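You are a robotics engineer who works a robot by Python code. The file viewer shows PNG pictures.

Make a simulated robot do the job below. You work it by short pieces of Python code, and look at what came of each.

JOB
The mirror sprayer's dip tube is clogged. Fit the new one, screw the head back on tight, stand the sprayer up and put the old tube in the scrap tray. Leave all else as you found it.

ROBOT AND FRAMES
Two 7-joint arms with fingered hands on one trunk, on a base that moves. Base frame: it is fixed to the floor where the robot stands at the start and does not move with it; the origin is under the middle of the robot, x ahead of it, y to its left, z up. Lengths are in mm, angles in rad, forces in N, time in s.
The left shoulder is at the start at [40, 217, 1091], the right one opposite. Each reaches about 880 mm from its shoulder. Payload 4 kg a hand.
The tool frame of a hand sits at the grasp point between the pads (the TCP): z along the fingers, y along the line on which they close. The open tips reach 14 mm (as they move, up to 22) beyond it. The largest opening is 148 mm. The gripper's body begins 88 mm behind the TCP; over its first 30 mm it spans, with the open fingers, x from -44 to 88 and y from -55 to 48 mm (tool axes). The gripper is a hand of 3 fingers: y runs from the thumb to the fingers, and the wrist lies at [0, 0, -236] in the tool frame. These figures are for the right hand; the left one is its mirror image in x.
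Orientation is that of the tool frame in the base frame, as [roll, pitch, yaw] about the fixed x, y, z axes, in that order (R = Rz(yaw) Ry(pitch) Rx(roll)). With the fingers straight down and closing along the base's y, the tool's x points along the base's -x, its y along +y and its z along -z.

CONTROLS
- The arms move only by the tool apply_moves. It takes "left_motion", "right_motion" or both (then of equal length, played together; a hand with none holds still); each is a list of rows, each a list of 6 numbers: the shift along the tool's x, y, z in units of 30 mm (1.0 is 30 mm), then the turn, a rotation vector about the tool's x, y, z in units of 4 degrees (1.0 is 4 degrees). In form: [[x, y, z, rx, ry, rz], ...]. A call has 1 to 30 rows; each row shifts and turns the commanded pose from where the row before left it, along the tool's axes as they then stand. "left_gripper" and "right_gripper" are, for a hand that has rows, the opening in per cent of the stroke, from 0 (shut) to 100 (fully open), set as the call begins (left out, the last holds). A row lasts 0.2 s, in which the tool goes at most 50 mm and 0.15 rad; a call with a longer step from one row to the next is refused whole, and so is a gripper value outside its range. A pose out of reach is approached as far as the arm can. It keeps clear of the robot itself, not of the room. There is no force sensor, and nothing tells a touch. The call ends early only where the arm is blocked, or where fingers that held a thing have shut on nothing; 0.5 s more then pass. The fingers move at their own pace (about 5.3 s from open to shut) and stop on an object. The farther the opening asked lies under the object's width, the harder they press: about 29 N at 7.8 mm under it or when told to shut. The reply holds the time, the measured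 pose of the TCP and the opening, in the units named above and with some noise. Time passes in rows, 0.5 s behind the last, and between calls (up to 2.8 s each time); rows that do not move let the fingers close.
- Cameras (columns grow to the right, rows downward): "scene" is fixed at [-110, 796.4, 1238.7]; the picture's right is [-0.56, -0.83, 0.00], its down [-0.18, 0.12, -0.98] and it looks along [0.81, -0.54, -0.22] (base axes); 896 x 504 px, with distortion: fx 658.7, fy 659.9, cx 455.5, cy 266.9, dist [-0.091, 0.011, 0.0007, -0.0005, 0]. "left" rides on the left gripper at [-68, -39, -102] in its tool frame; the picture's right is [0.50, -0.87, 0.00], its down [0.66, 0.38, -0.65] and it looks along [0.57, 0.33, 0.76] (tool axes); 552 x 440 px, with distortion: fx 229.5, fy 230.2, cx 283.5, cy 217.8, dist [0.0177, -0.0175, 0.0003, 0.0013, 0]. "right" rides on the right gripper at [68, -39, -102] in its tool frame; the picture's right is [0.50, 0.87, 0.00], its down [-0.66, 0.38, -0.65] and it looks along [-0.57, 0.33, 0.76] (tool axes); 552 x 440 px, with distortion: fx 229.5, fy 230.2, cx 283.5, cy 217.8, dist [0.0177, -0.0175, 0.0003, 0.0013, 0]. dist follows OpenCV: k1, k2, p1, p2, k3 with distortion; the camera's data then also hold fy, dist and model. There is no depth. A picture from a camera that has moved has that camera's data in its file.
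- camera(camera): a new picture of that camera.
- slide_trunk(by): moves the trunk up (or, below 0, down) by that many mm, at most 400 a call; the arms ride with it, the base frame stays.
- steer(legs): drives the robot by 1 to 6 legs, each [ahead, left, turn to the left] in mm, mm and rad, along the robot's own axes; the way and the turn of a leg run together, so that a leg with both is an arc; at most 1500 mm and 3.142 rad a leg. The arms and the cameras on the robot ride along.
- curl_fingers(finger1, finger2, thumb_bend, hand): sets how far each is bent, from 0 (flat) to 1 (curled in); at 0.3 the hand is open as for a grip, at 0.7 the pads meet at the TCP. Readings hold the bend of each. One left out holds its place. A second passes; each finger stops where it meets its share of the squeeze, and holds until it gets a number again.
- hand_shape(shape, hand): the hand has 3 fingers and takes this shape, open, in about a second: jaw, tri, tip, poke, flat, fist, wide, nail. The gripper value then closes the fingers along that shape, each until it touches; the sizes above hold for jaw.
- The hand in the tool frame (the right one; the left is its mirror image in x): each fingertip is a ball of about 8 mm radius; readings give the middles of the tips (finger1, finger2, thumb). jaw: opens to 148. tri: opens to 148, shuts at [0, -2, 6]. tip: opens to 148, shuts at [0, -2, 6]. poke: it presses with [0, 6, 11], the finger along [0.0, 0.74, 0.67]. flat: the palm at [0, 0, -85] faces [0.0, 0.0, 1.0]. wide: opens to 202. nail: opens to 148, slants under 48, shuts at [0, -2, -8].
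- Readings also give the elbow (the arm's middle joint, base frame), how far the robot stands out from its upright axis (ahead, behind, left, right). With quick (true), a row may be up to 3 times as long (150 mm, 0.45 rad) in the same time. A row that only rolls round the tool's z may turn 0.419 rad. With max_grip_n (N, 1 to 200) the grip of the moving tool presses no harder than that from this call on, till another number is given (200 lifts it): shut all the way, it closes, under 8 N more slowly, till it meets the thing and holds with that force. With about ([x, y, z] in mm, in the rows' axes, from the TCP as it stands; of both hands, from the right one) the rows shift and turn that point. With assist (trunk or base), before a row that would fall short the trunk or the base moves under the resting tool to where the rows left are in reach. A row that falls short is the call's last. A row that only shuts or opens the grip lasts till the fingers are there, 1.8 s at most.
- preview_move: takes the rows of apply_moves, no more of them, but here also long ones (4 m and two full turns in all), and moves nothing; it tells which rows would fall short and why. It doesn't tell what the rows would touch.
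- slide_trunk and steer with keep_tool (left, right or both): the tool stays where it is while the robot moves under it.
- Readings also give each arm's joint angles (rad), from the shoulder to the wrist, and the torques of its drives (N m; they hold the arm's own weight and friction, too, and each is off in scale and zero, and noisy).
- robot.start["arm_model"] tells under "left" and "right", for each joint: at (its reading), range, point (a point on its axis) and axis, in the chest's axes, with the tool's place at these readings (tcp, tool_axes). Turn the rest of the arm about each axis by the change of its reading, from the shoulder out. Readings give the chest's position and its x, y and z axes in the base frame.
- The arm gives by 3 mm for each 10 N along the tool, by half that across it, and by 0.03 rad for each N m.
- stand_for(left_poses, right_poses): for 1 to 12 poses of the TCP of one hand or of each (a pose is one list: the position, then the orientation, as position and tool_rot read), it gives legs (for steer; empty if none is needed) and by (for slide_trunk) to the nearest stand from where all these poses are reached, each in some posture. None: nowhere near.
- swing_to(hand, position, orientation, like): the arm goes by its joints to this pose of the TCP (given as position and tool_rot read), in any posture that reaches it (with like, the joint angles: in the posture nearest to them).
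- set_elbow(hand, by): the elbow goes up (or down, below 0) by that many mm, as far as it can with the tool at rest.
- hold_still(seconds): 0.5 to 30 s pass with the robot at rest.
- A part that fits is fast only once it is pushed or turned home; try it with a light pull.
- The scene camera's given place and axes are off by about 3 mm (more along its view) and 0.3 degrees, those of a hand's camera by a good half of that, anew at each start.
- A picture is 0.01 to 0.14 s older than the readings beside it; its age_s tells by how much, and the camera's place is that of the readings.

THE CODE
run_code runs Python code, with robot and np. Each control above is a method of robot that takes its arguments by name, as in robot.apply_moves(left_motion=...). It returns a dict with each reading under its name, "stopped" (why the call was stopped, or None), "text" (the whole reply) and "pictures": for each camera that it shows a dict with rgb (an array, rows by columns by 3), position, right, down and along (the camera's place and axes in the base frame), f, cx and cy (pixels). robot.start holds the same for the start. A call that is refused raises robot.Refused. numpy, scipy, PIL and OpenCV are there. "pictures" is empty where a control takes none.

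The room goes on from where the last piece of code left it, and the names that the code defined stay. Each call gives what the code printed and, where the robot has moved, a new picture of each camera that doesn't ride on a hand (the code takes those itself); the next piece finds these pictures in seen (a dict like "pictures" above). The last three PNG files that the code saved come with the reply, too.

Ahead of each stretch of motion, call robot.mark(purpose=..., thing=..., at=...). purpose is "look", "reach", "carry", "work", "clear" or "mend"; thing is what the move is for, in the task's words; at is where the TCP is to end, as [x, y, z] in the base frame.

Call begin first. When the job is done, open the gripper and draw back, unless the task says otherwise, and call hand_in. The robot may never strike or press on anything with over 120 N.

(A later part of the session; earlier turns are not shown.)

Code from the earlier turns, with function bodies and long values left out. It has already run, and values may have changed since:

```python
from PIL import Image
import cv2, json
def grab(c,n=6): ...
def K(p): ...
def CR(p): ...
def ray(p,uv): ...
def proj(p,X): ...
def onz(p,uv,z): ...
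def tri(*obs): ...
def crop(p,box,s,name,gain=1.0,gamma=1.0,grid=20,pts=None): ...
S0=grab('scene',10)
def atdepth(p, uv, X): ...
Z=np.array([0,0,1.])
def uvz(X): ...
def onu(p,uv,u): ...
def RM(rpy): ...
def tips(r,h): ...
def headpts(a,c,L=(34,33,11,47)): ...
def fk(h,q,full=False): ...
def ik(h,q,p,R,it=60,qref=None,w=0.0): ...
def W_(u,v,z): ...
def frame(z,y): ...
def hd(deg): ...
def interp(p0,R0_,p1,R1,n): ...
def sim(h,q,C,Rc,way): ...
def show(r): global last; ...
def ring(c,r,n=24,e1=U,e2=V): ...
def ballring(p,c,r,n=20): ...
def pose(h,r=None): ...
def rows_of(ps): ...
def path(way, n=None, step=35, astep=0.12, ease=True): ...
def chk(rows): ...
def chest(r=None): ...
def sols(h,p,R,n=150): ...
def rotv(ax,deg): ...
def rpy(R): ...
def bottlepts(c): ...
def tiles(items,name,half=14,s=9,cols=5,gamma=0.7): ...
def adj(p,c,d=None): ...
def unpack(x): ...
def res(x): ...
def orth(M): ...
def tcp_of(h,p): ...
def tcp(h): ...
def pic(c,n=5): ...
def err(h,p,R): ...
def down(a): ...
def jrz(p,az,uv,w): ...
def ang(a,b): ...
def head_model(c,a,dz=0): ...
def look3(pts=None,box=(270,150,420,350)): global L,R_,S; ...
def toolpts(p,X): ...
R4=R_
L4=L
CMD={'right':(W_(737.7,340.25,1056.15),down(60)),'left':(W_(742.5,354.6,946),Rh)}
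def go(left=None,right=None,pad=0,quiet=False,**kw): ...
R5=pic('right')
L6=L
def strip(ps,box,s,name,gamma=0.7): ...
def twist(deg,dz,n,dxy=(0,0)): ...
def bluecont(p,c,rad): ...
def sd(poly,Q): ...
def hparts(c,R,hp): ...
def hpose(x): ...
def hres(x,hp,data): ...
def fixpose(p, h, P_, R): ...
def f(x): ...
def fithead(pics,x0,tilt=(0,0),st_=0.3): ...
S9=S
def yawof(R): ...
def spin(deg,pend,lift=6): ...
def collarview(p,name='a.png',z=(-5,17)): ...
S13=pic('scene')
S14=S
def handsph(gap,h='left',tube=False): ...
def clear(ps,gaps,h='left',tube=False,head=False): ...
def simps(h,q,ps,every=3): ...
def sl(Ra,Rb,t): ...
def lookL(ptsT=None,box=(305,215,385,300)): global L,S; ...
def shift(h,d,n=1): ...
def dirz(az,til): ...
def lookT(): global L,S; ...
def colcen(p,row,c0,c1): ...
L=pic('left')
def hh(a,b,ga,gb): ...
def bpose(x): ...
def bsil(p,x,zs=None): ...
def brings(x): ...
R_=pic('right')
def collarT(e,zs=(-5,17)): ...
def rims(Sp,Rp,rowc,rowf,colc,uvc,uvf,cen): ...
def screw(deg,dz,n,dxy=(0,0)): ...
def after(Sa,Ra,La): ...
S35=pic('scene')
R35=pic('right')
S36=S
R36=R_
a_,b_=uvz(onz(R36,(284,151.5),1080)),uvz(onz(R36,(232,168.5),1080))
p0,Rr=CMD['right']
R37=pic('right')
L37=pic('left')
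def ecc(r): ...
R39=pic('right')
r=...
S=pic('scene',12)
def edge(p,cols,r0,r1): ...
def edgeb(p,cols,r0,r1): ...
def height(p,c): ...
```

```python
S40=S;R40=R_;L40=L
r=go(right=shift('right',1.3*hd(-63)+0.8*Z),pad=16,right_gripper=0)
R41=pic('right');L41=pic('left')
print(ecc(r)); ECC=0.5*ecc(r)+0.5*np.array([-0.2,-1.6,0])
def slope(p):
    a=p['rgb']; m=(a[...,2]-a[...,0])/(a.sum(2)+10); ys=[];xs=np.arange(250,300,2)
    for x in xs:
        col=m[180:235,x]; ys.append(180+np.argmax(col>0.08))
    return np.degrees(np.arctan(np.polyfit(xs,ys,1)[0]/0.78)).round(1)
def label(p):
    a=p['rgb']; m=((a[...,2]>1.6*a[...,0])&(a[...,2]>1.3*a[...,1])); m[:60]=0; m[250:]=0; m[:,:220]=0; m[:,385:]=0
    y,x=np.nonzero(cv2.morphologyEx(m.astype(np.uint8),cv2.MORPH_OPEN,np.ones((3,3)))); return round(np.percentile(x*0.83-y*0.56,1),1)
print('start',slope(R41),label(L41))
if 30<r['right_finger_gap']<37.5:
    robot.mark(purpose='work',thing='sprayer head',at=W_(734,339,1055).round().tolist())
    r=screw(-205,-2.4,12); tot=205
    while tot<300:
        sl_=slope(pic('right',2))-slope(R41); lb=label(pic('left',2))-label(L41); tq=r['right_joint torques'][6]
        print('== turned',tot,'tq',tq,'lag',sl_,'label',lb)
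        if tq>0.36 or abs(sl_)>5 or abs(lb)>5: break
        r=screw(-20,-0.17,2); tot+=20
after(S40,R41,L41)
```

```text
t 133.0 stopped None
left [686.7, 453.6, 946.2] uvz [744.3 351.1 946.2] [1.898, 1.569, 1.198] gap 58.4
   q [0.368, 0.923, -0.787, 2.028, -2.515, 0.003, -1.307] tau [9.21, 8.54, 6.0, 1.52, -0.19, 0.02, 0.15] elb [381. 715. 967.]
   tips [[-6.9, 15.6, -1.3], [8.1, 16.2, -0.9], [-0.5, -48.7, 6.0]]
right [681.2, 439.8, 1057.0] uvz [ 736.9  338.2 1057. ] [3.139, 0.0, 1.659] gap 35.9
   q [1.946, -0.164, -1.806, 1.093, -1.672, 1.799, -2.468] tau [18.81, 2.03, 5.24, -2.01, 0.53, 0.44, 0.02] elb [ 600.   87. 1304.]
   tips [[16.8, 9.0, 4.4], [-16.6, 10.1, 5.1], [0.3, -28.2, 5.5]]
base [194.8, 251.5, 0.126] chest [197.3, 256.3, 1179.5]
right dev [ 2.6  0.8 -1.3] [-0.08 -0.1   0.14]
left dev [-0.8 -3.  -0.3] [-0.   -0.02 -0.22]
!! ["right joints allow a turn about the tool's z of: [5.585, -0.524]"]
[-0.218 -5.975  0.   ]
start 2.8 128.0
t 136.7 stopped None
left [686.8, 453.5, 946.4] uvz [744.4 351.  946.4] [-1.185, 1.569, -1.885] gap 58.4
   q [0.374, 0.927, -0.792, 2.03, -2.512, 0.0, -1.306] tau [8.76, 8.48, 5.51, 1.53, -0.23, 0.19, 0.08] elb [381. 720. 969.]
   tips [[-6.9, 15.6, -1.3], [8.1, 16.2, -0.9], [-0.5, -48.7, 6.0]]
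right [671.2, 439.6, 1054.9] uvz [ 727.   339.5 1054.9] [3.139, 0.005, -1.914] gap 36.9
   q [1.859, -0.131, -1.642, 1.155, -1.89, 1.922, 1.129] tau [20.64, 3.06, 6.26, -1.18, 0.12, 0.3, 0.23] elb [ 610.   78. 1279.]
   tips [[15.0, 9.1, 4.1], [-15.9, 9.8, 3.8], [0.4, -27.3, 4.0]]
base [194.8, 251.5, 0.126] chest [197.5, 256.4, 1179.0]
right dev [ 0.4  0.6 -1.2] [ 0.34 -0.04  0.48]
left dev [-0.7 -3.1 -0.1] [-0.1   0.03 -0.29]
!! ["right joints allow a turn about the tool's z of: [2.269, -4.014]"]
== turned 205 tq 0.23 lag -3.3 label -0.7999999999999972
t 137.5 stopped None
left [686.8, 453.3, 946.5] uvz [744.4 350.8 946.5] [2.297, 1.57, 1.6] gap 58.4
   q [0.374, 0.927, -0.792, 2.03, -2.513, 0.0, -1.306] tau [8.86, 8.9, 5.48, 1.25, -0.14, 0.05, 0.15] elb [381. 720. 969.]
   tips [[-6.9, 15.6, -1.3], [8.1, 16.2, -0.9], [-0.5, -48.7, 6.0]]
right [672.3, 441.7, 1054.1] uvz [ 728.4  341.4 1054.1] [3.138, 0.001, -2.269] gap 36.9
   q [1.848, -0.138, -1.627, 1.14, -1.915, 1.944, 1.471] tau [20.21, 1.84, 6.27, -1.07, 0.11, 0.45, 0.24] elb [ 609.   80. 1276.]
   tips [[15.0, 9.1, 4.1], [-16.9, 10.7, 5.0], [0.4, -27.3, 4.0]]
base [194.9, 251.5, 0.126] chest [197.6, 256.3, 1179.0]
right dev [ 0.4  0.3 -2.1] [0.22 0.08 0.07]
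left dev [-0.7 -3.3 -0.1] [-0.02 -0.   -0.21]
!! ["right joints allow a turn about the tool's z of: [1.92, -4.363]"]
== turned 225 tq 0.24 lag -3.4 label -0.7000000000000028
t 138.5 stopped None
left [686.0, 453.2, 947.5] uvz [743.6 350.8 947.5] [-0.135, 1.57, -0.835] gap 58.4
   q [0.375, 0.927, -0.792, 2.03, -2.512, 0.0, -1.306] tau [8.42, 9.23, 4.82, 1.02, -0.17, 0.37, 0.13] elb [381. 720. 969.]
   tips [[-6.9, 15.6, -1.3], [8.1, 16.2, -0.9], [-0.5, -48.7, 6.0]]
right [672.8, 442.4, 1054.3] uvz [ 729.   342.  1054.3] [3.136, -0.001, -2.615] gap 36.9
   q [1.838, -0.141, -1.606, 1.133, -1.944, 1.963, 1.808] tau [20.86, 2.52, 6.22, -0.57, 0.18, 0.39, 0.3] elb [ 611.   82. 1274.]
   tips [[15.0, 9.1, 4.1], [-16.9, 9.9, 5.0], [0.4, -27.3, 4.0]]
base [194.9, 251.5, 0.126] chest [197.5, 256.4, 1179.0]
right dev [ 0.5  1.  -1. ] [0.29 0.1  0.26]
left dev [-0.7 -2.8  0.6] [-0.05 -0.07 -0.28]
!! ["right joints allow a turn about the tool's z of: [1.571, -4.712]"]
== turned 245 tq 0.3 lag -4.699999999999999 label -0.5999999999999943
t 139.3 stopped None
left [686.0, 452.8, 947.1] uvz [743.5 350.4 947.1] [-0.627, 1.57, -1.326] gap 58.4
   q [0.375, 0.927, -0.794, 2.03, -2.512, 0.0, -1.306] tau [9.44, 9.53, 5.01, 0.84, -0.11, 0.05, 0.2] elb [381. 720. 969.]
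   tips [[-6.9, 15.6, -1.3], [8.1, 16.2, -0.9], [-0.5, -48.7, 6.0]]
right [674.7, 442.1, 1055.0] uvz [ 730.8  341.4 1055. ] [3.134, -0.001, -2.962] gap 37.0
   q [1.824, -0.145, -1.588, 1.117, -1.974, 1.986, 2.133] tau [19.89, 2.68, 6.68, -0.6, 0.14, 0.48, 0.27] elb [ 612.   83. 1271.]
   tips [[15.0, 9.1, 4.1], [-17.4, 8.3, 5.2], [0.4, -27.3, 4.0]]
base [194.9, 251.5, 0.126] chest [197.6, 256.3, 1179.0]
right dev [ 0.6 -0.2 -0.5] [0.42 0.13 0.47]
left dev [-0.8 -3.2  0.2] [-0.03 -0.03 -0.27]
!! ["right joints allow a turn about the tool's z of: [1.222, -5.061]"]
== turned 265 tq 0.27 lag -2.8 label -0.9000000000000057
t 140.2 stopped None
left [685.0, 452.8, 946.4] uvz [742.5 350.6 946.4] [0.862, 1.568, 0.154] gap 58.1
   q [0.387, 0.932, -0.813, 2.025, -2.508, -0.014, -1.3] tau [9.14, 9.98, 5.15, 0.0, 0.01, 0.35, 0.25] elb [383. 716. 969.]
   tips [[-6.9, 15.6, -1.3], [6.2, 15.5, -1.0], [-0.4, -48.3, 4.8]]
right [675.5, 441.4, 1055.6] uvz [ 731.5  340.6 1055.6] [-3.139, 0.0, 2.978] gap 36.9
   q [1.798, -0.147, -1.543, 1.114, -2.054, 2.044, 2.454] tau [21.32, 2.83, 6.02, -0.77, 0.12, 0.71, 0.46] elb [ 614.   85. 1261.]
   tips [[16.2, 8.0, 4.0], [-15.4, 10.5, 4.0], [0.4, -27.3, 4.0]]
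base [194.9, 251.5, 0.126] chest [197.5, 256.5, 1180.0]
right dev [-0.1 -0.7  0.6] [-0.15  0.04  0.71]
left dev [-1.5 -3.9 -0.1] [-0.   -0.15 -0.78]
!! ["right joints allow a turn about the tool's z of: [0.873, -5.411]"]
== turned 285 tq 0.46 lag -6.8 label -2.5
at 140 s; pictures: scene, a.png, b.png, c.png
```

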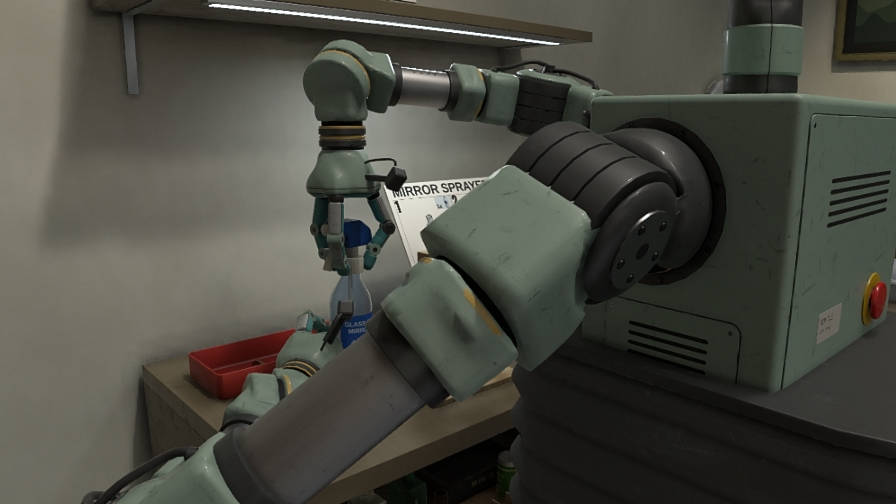

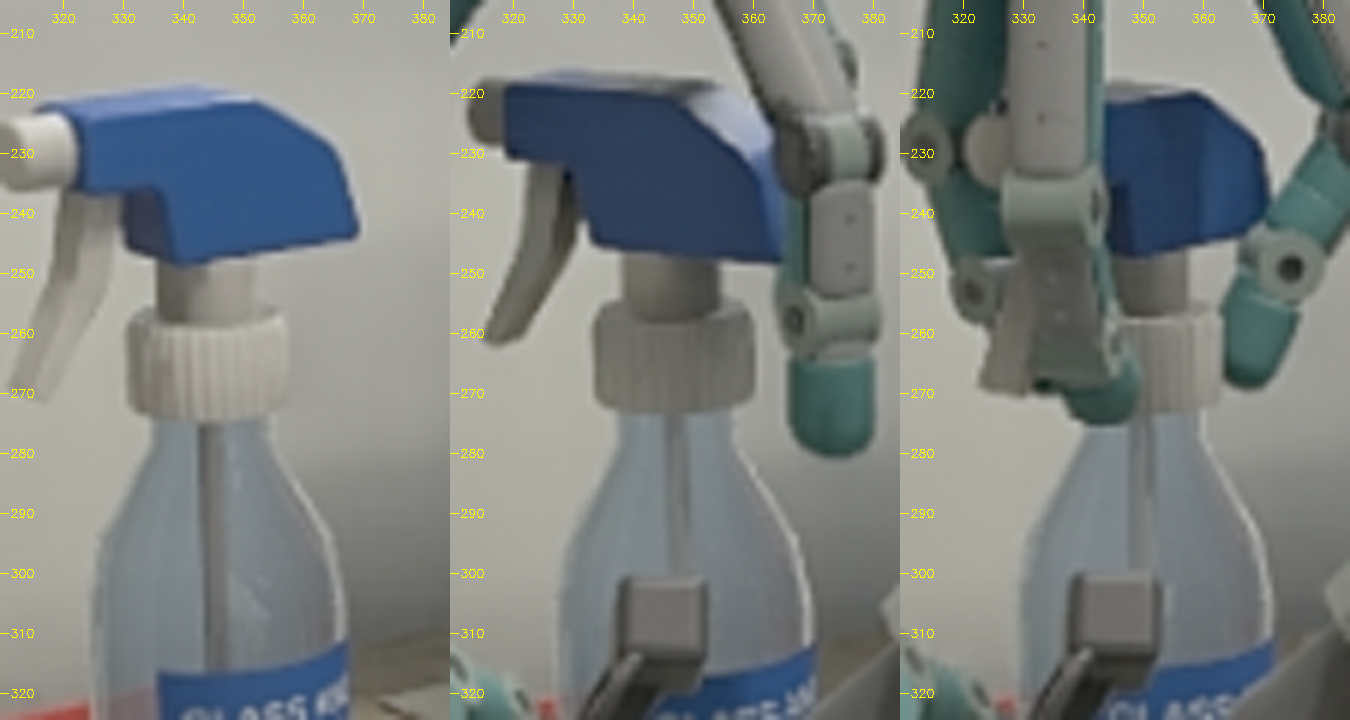

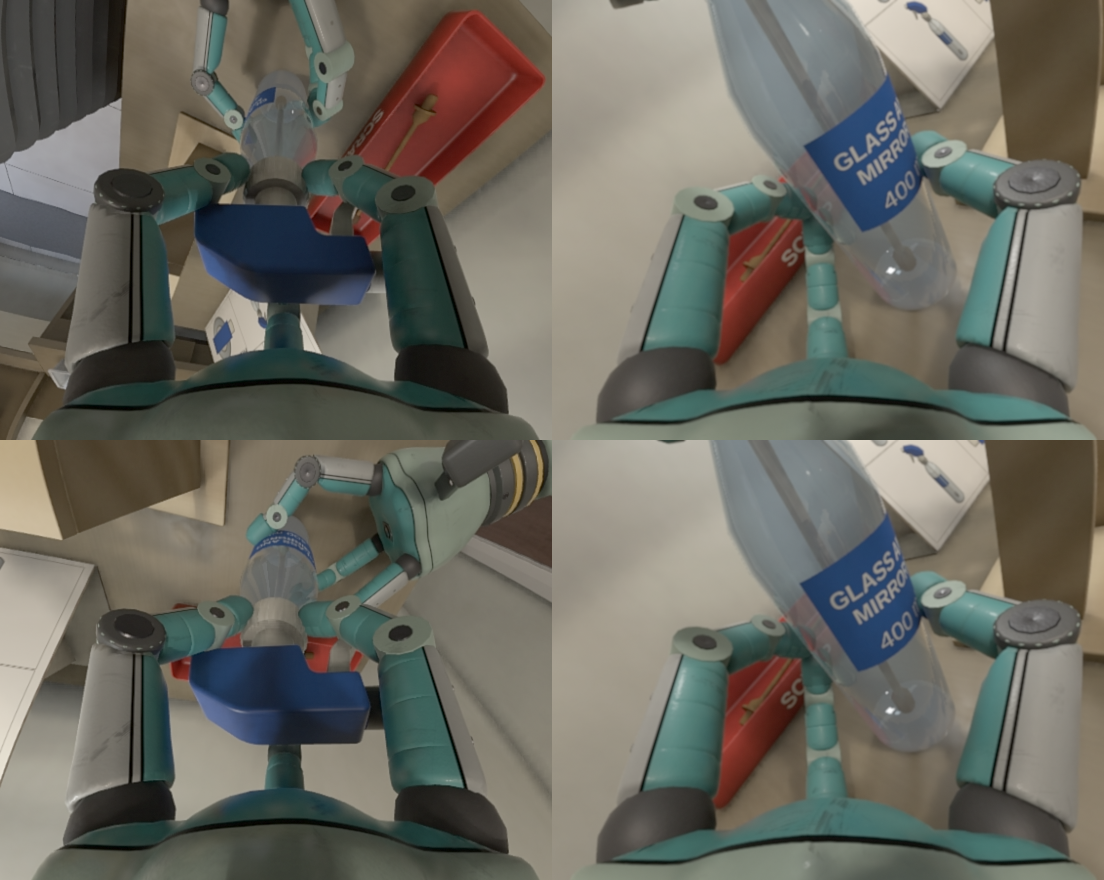

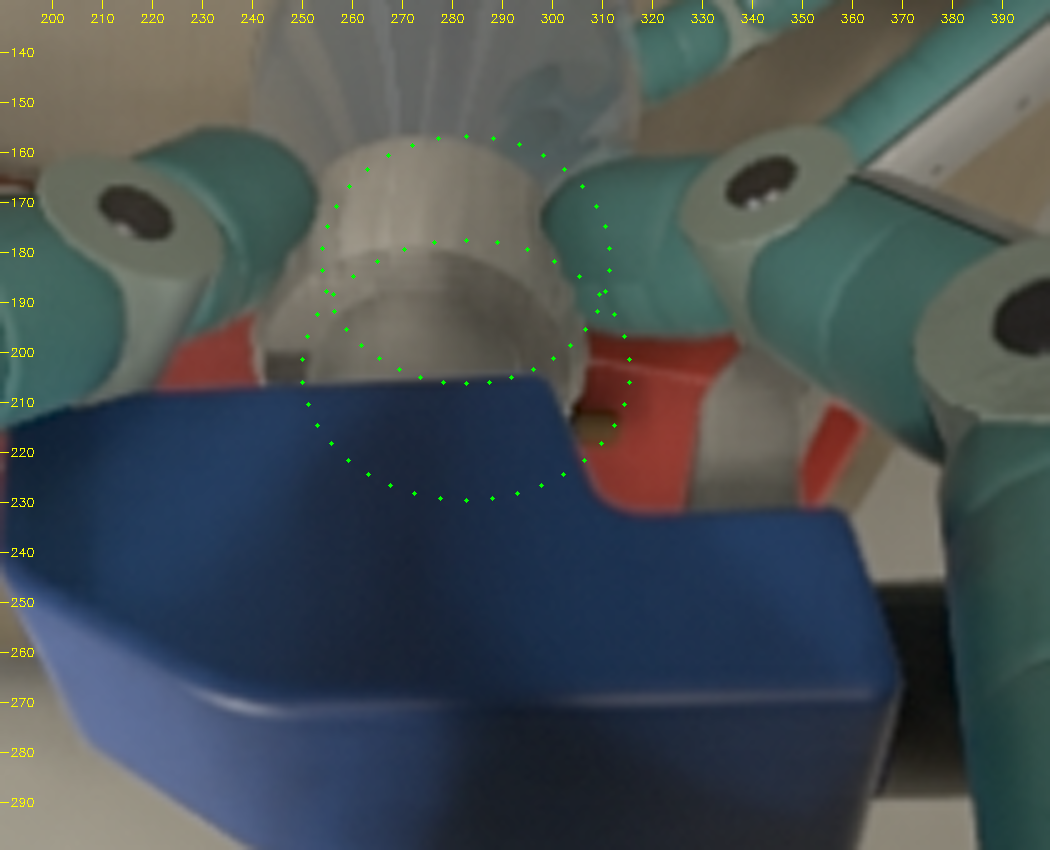

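```python
S42=S;R42=R_;L42=L
def state():
    Rp=pic('right',3);Lp=pic('left',3); head=yawof(orth(Rp['tcp'][1]+pose('right')[1]))+30-slope(Rp); bot=(label(Lp)-label(L41))*0.87
    print('== tq',last['right_joint torques'][6],'lag',slope(Rp),'head',round(head,1),'bottle',round(bot,1),'rel',round(head-bot,1)); return head-bot
print('label originally',label(L4),label(L6)); rel=state()
for i in range(3):
    r=screw(-10,-1.5 if i==0 else -0.1,2,(1.2,1.2) if i==0 else (0,0))
    rel2=state()
    if r['stopped'] or r['right_joint torques'][6]>0.85 or rel-rel2<3: break
    rel=rel2
after(S42,R42,L42)
```

```text
label originally 122.9 132.6
== tq 0.46 lag -4.0 head 106.4 bottle -2.2 rel 108.6
t 141.1 stopped None
left [684.3, 453.1, 945.4] uvz [741.9 351.  945.4] [-2.16, 1.57, -2.87] gap 57.5
   q [0.398, 0.939, -0.827, 2.021, -2.501, -0.024, -1.293] tau [9.48, 9.62, 5.32, 0.85, -0.04, 0.03, 0.22] elb [382. 718. 974.]
   tips [[-6.6, 16.6, 0.6], [7.6, 16.7, -1.4], [-0.4, -48.3, 4.8]]
right [677.4, 442.6, 1053.3] uvz [ 733.6  341.5 1053.3] [3.135, -0.001, 2.812] gap 36.9
   q [1.785, -0.147, -1.527, 1.108, -2.077, 2.049, 2.613] tau [19.4, 1.71, 4.74, -1.09, 0.0, 0.66, 0.77] elb [ 616.   84. 1258.]
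   tips [[15.8, 7.3, 4.8], [-15.2, 11.5, 3.5], [0.4, -27.3, 4.0]]
base [194.9, 251.5, 0.126] chest [197.5, 256.4, 1180.0]
right dev [ 1.4 -0.7  0.2] [ 0.36 -0.15  1.22]
left dev [-1.5 -4.3 -0.8] [ 0.02  0.03 -0.97]
!! ["right joints allow a turn about the tool's z of: [0.698, -5.585]"]
== tq 0.77 lag -6.2 head 99.1 bottle -5.0 rel 104.1
t 142.0 stopped None
left [683.8, 452.9, 945.4] uvz [741.4 350.8 945.4] [-1.812, 1.566, -2.533] gap 56.8
   q [0.41, 0.946, -0.845, 2.018, -2.494, -0.038, -1.286] tau [10.02, 10.02, 6.02, 0.47, -0.11, 0.02, 0.16] elb [384. 721. 976.]
   tips [[-6.6, 16.6, 0.6], [8.0, 16.7, 0.1], [0.3, -46.8, 5.1]]
right [678.4, 444.3, 1053.6] uvz [ 734.8  343.1 1053.6] [3.137, 0.001, 2.648] gap 36.3
   q [1.78, -0.15, -1.517, 1.105, -2.096, 2.063, 2.768] tau [19.44, 1.89, 5.41, -0.8, 0.38, 0.92, 0.87] elb [ 614.   87. 1256.]
   tips [[16.6, 7.0, 4.7], [-15.5, 12.1, 3.8], [-0.7, -26.1, 4.1]]
base [194.9, 251.5, 0.126] chest [197.6, 256.3, 1180.0]
right dev [ 0.9  0.6 -0.3] [ 0.19 -0.22  1.85]
left dev [-2.3 -3.5 -1.2] [-0.1   0.2  -1.46]
!! ["right joints allow a turn about the tool's z of: [0.524, -5.76]"]
== tq 0.87 lag -8.6 head 92.1 bottle -7.7 rel 99.8
at 142 s; pictures: scene, a.png, b.png, c.png
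```

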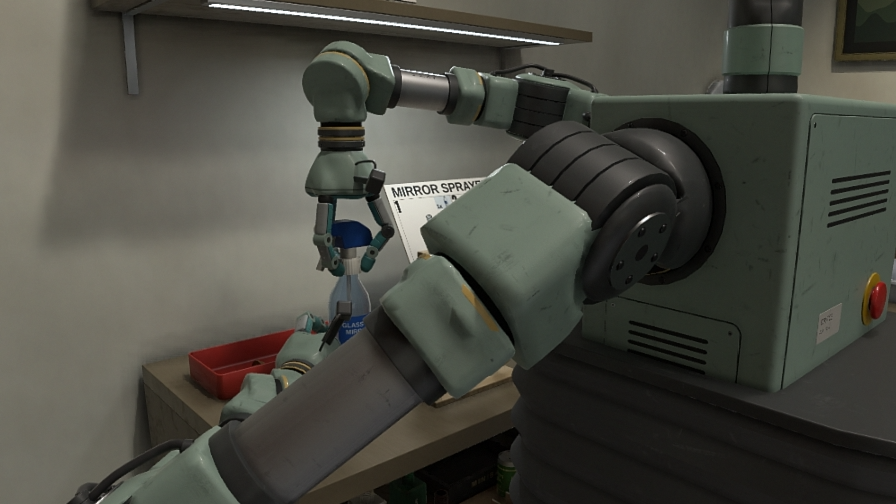

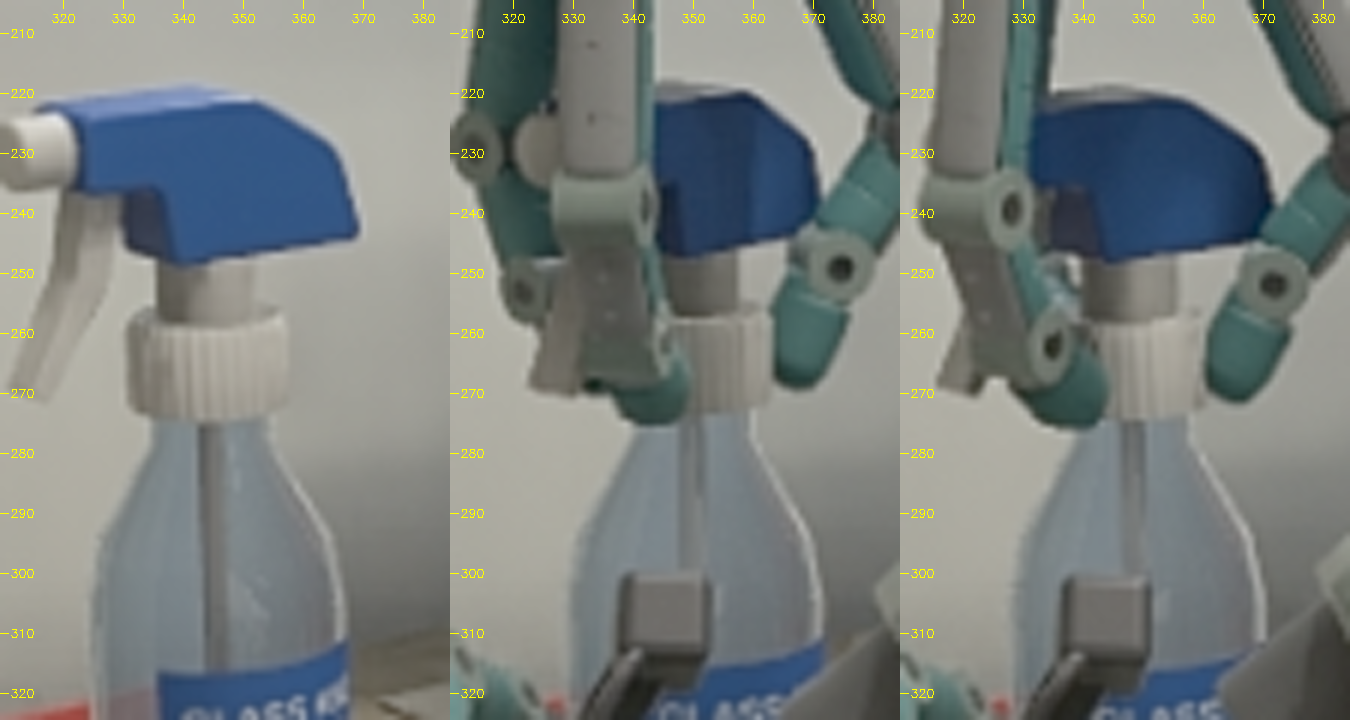

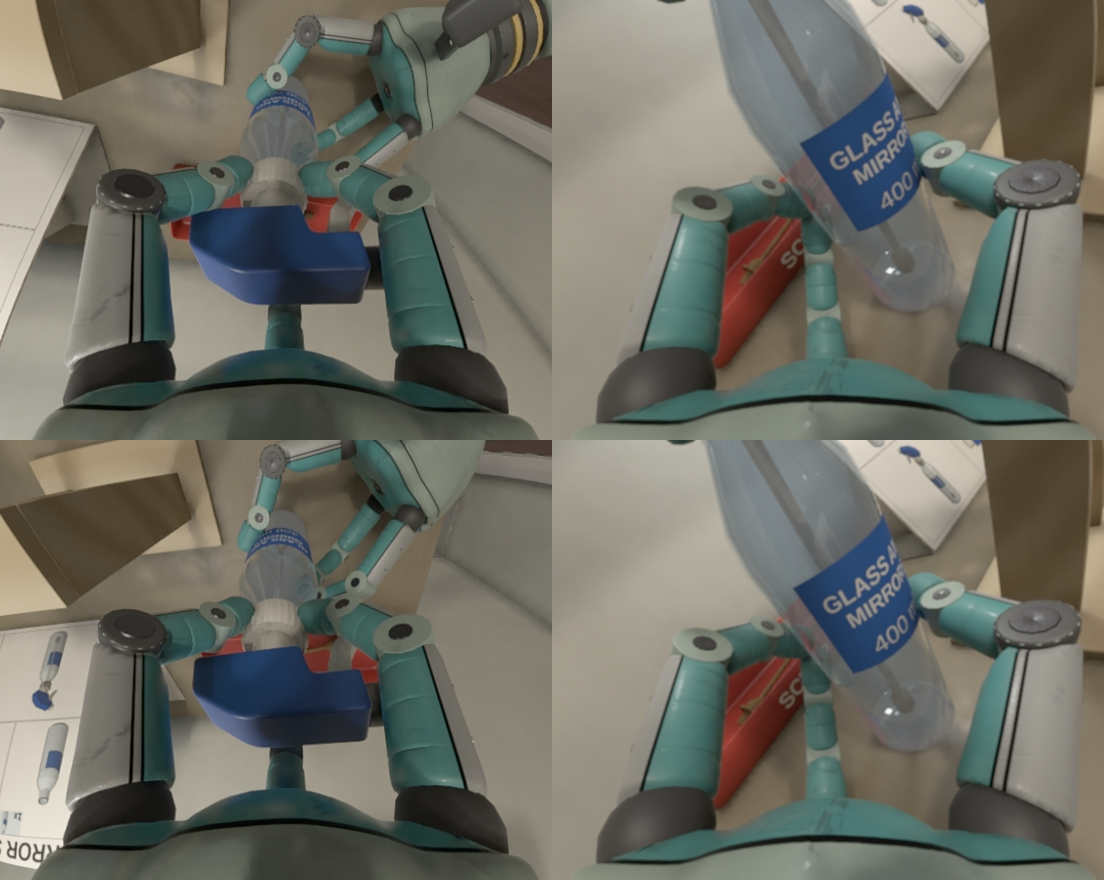

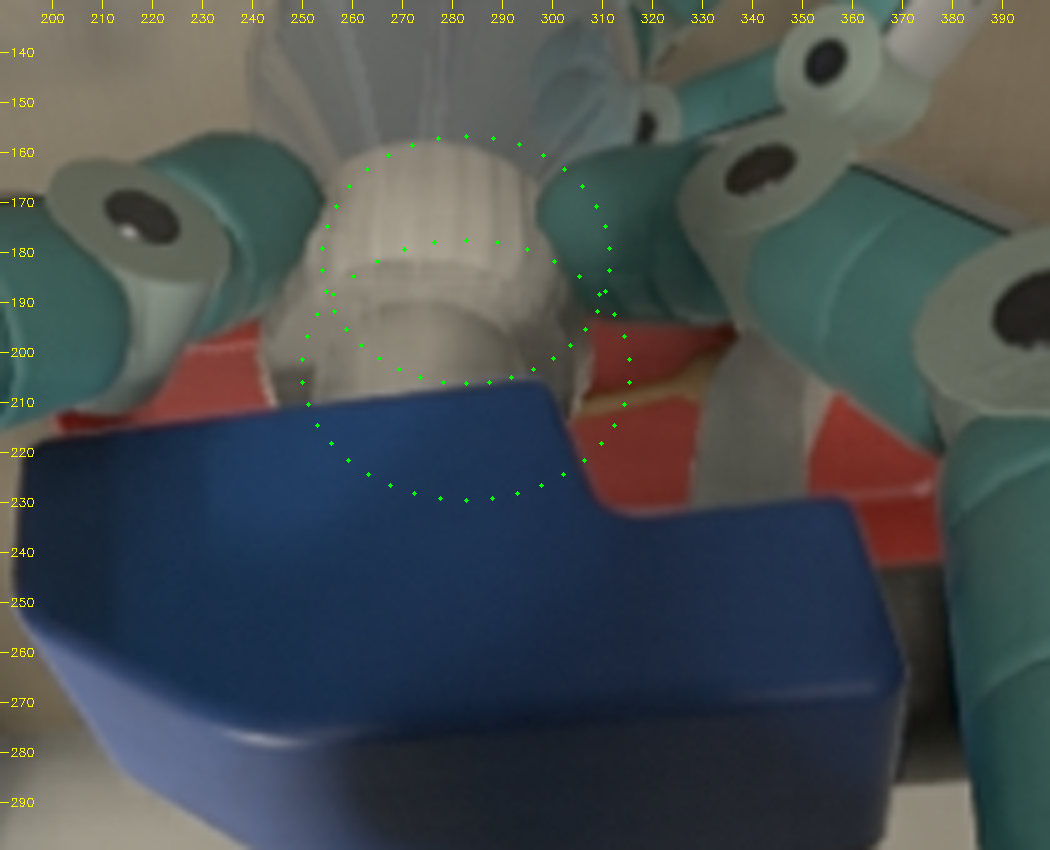

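```python
S43=S;R43=R_;L43=L
def sideview(p,c,name=None,w=45,z0=915,z1=1010,s=8):
    # picture rectified on the vertical plane through the bottle axis, facing the camera
    n=p['position']-c; n[2]=0; D=np.linalg.norm(n); n/=D; t=np.cross(Z,n)
    xs=np.arange(-w,w,1/s); zs=np.arange(z1,z0,-1/s); X=(c[None,None]+xs[None,:,None]*t+zs[:,None,None]*Z).reshape(-1,3)
    uv=proj(p,X).reshape(len(zs),len(xs),2).astype(np.float32)
    im=cv2.remap((255*(p['rgb']/255)**0.7).astype(np.uint8),uv[...,0],uv[...,1],cv2.INTER_CUBIC)
    for x in range(-40,41,10): cv2.line(im,((x+w)*s,0),((x+w)*s,10),(255,255,0),1); cv2.putText(im,str(x),((x+w)*s-10,24),0,0.4,(255,255,0),1)
    print('D',D.round(1),'cam azimuth',np.degrees(np.arctan2(*uvz(n)[1::-1])).round(1))
    return im
ims=[sideview(L4,W_(737,340.5,0),s=5),sideview(L41,W_(733.5,338.5,0),s=5),sideview(L43,W_(733.5,338.5,0),s=5)]
Image.fromarray(np.hstack(ims)).save('a.png')
print(height(S43,347.5))
strip([R5,R43],(230,65,335,215),7,'b.png',gamma=0.6)
strip([S0,S43],(320,295,380,355),11,'c.png',gamma=0.6)
```

```text
D 109.9 cam azimuth 144.9
D 105.3 cam azimuth 144.3
D 105.2 cam azimuth 143.3
(np.float64(274.53), np.float64(315.52), np.float64(40.98))
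at 142 s; pictures: a.png, b.png, c.png
```

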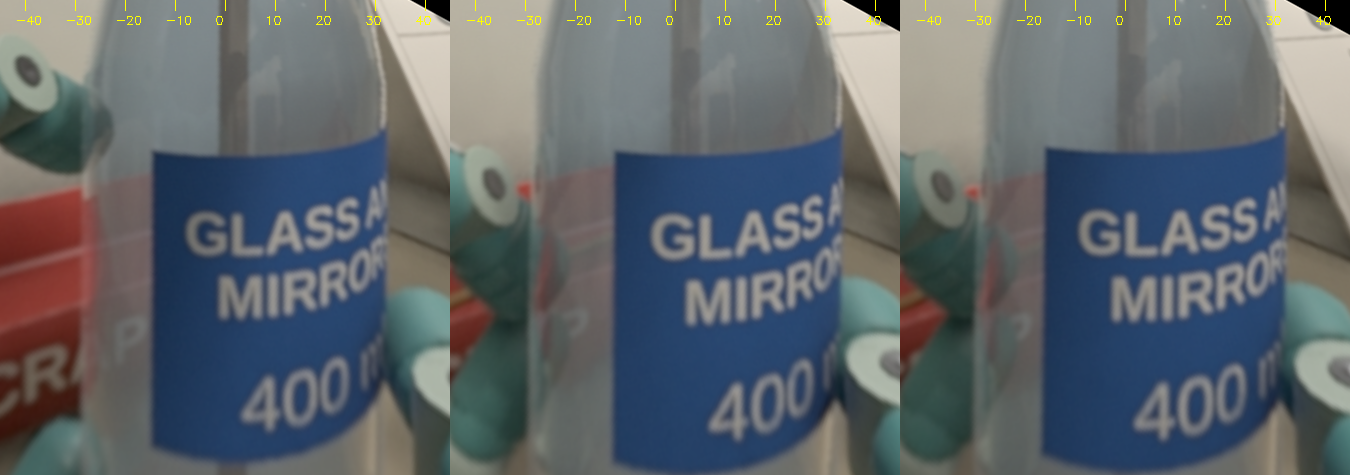

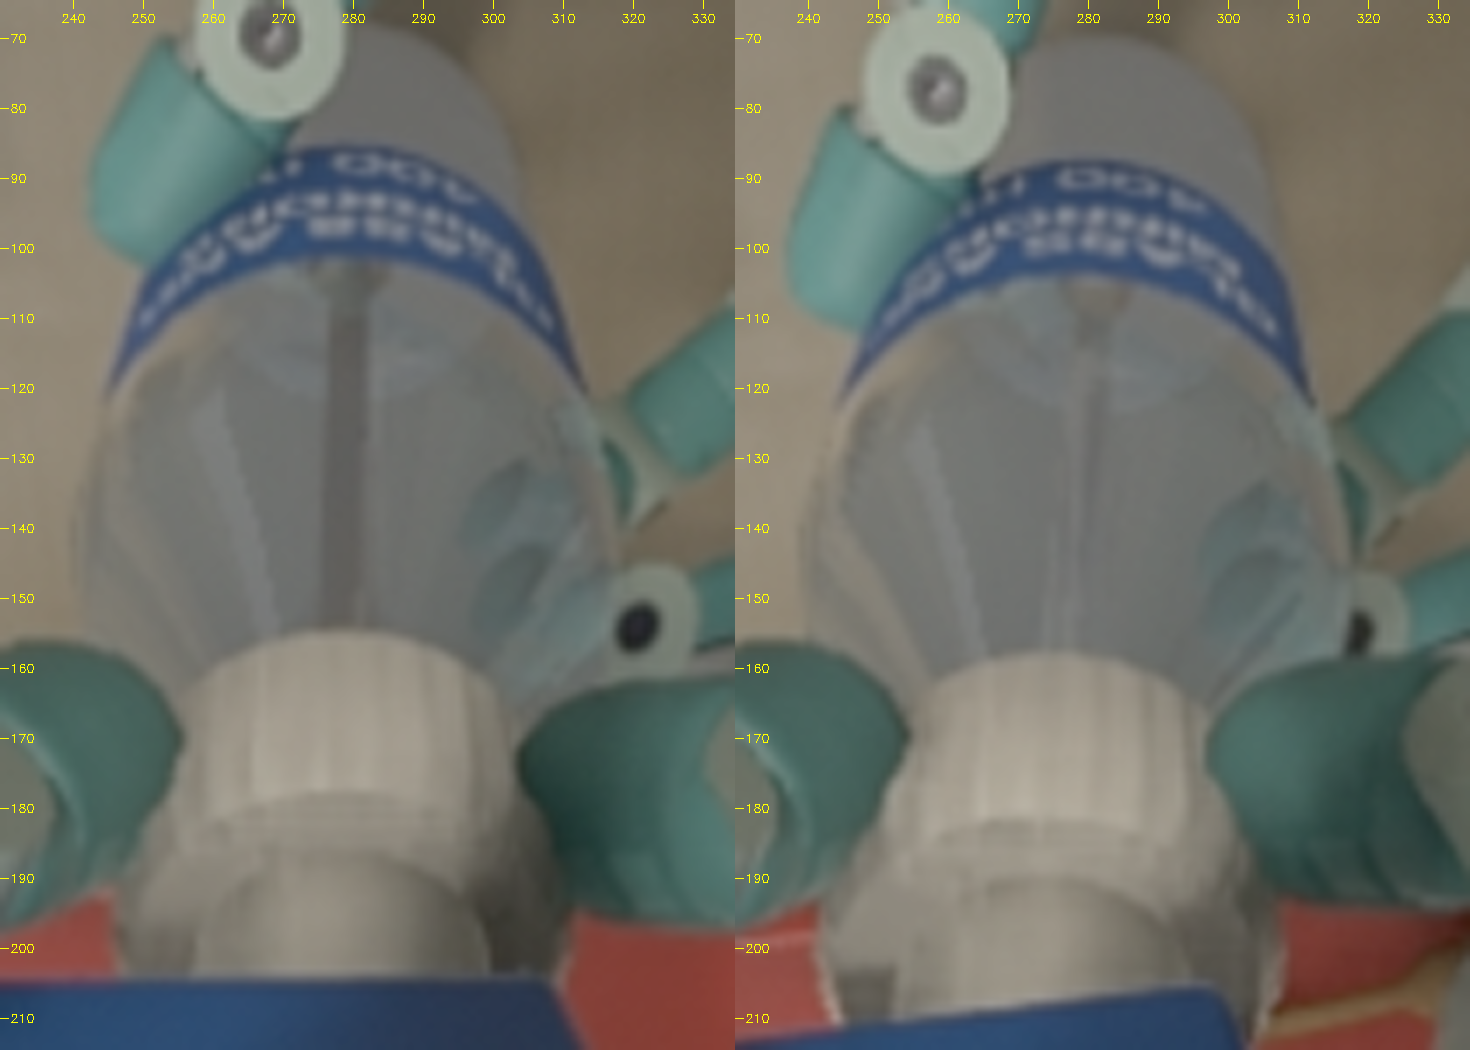

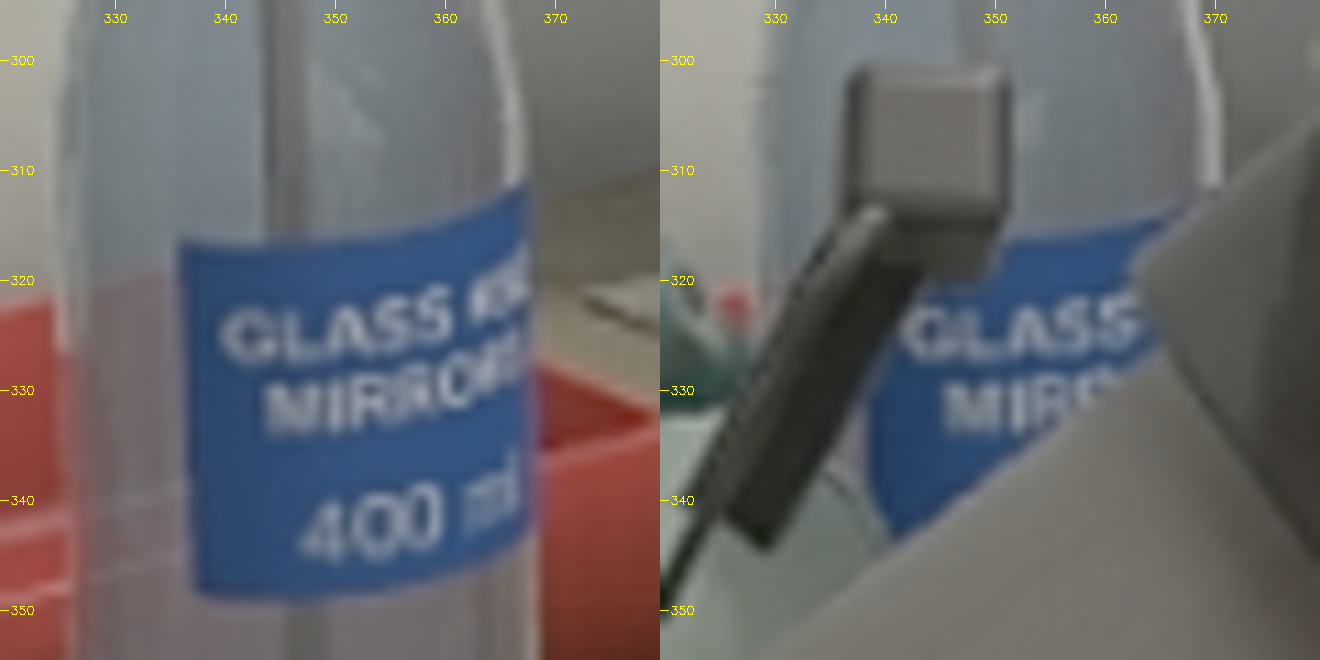

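```python
r=screw(-11,-0.3,2); state()
after(S43,R43,L43)
ims=[sideview(L4,W_(737,340.5,0),s=5),sideview(L43,W_(733.5,338.5,0),s=5),sideview(L,W_(733.5,338.5,0),s=5)]
Image.fromarray(np.hstack(ims)).save('a.png')
strip([R5,R43,R_],(230,65,335,225),5,'c.png',gamma=0.6)
```

```text
t 143.0 stopped None
left [684.7, 453.0, 946.6] uvz [742.3 350.8 946.6] [-1.773, 1.568, -2.5] gap 56.1
   q [0.426, 0.955, -0.866, 2.014, -2.487, -0.052, -1.278] tau [9.75, 10.04, 5.99, -0.15, -0.07, 0.21, 0.1] elb [389. 723. 981.]
   tips [[-8.7, 17.8, 0.2], [8.0, 18.0, -0.4], [0.3, -46.8, 5.1]]
right [678.8, 444.0, 1053.9] uvz [ 735.1  342.7 1053.9] [3.135, -0.002, 2.459] gap 35.9
   q [1.772, -0.148, -1.499, 1.108, -2.122, 2.079, 2.951] tau [19.71, 2.1, 5.73, -0.82, 0.62, 1.31, 1.22] elb [ 616.   84. 1251.]
   tips [[15.8, 7.0, 4.7], [-16.9, 12.8, 5.7], [-0.2, -25.1, 2.7]]
base [194.9, 251.5, 0.126] chest [197.5, 256.3, 1180.0]
right dev [1.  0.2 0.7] [ 0.32 -0.23  1.96]
left dev [-2.4 -3.8  0.1] [-0.12  0.22 -1.91]
!! ["right joints allow a turn about the tool's z of: [0.349, -5.934]"]
== tq 1.22 lag 1.0 head 71.7 bottle -11.1 rel 82.8
D 109.9 cam azimuth 144.9
D 105.2 cam azimuth 143.3
D 106.0 cam azimuth 143.2
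at 143 s; pictures: scene, b.png, a.png, c.png
```

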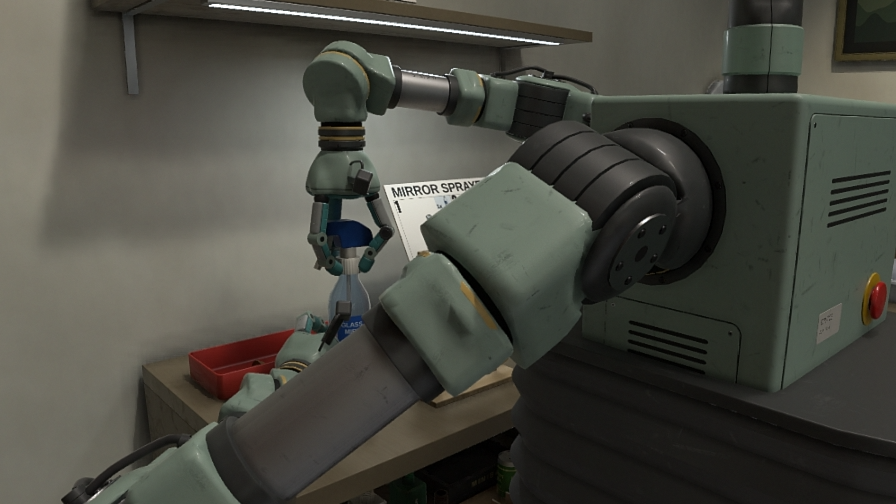

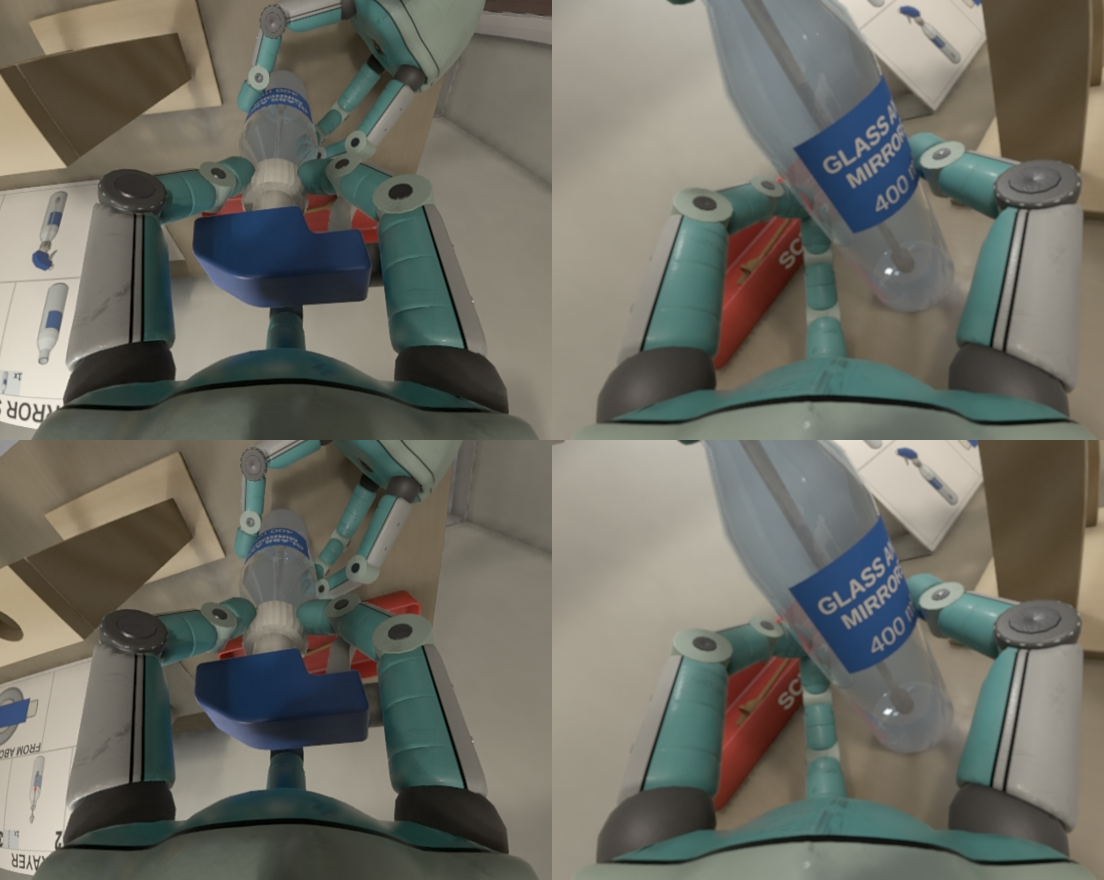

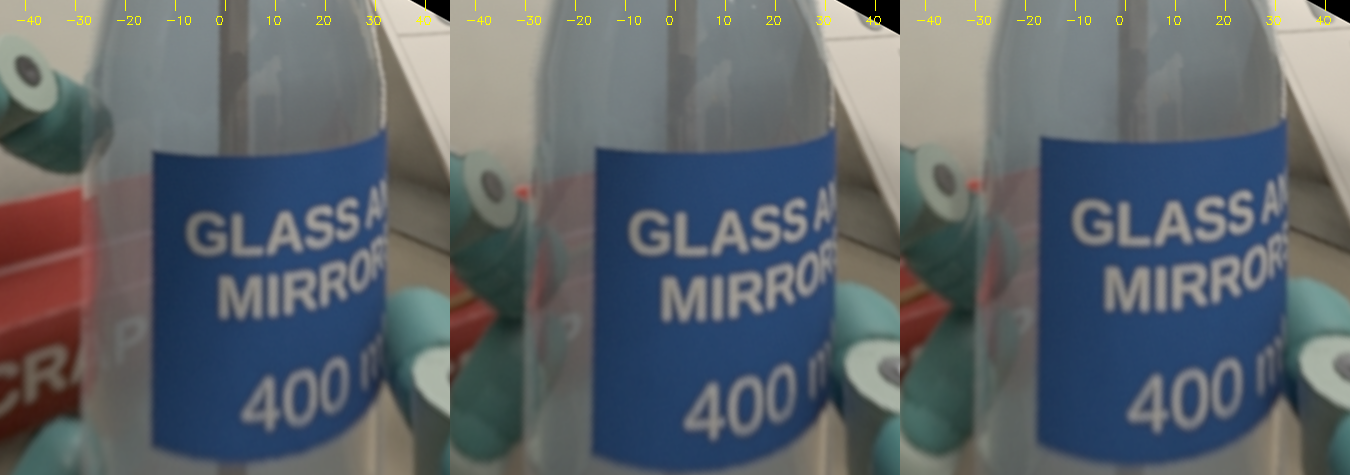

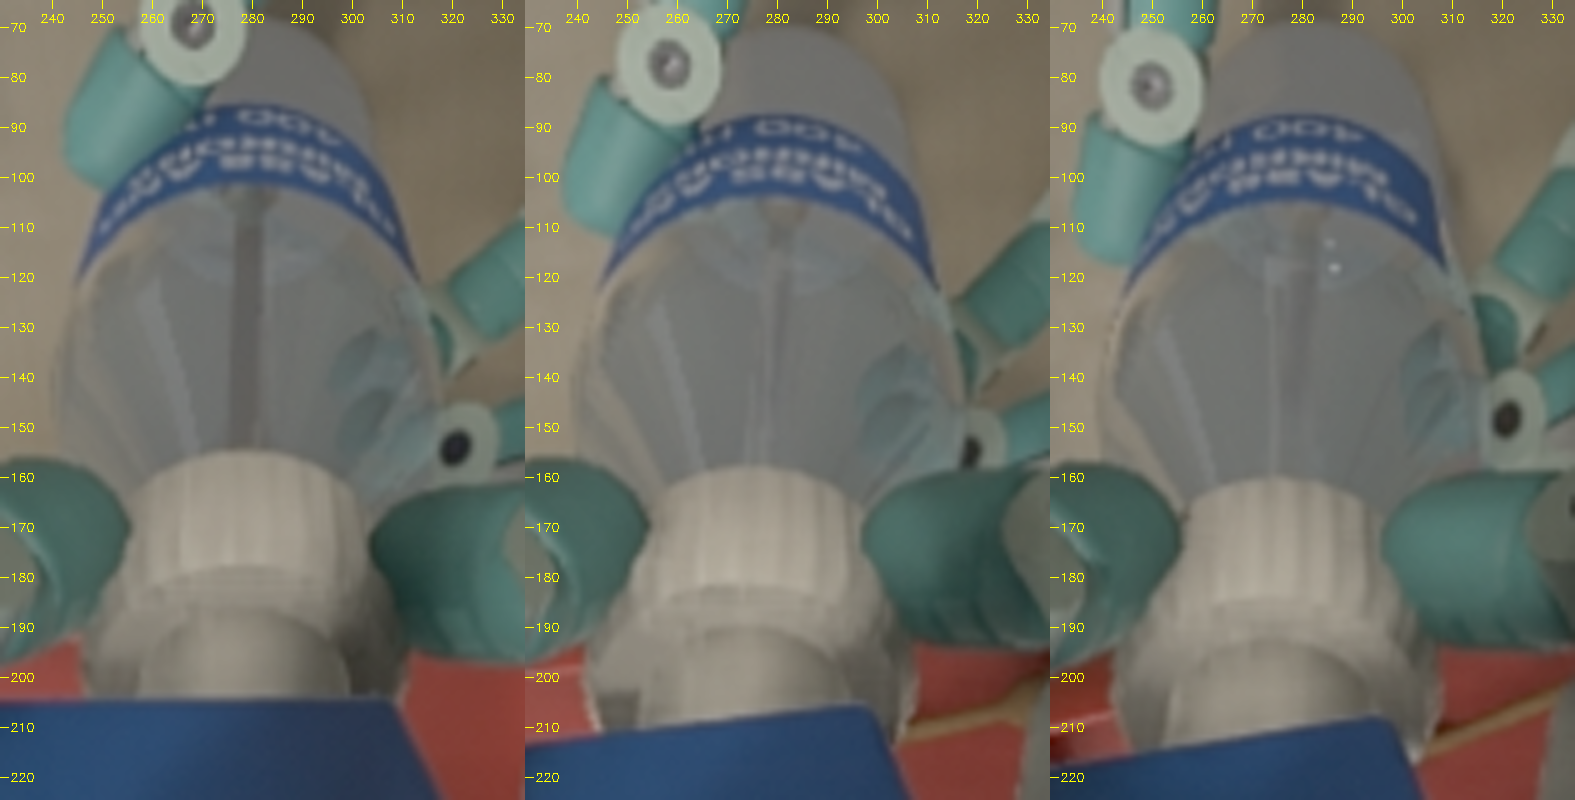

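```python
S44=S;R44=R_;L44=L
robot.mark(purpose='clear',thing='sprayer head',at=W_(620,60,1190).round().tolist())
r=go(right=twist(7,0,1),pad=2,right_gripper=62)
look3(); S=pic('scene',10)
print(slope(R_),yawof(R_['tcp'][1]),height(S,347))
strip([S0,S],(305,205,385,350),7,'a.png',gamma=0.6)
ims=[sideview(L4,W_(737,340.5,0),s=5),sideview(L,W_(733.5,338.5,0),s=5)]
Image.fromarray(np.hstack(ims)).save('b.png')
strip([R4,R_],(180,65,400,310),3,'c.png',gamma=0.6)
```

```text
t 144.9 stopped None
left [686.4, 454.2, 945.5] uvz [744.1 351.7 945.5] [-1.627, 1.568, -2.322] gap 57.2
   q [0.372, 0.925, -0.792, 2.026, -2.513, -0.002, -1.306] tau [9.24, 8.07, 5.51, 2.06, -0.21, -0.24, 0.12] elb [381. 714. 964.]
   tips [[-7.1, 16.9, -1.5], [7.9, 17.2, -1.5], [0.3, -46.8, 5.1]]
right [679.0, 443.6, 1053.5] uvz [ 735.3  342.3 1053.5] [-3.138, -0.006, 2.552] gap 95.5
   q [1.775, -0.157, -1.515, 1.087, -2.101, 2.073, 2.848] tau [18.15, 1.22, 5.41, 0.02, 0.02, 0.0, 0.16] elb [ 614.   88. 1257.]
   tips [[47.1, 27.0, 6.2], [-45.0, 26.9, 5.5], [-1.0, -54.6, 6.5]]
base [194.9, 251.5, 0.126] chest [197.2, 256.4, 1180.0]
right dev [ 0.8  0.3 -0.6] [0.03 0.38 0.33]
left dev [-0.3 -1.8 -1.3] [-0.09  0.13 -0.04]
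!! ["right joints allow a turn about the tool's z of: [0.175, -5.934]"]
-14.5 48.04384573094949 (np.float64(274.35), np.float64(315.79), np.float64(41.44))
D 109.9 cam azimuth 144.9
D 105.4 cam azimuth 143.2
at 145 s; pictures: scene, a.png, b.png, c.png
```

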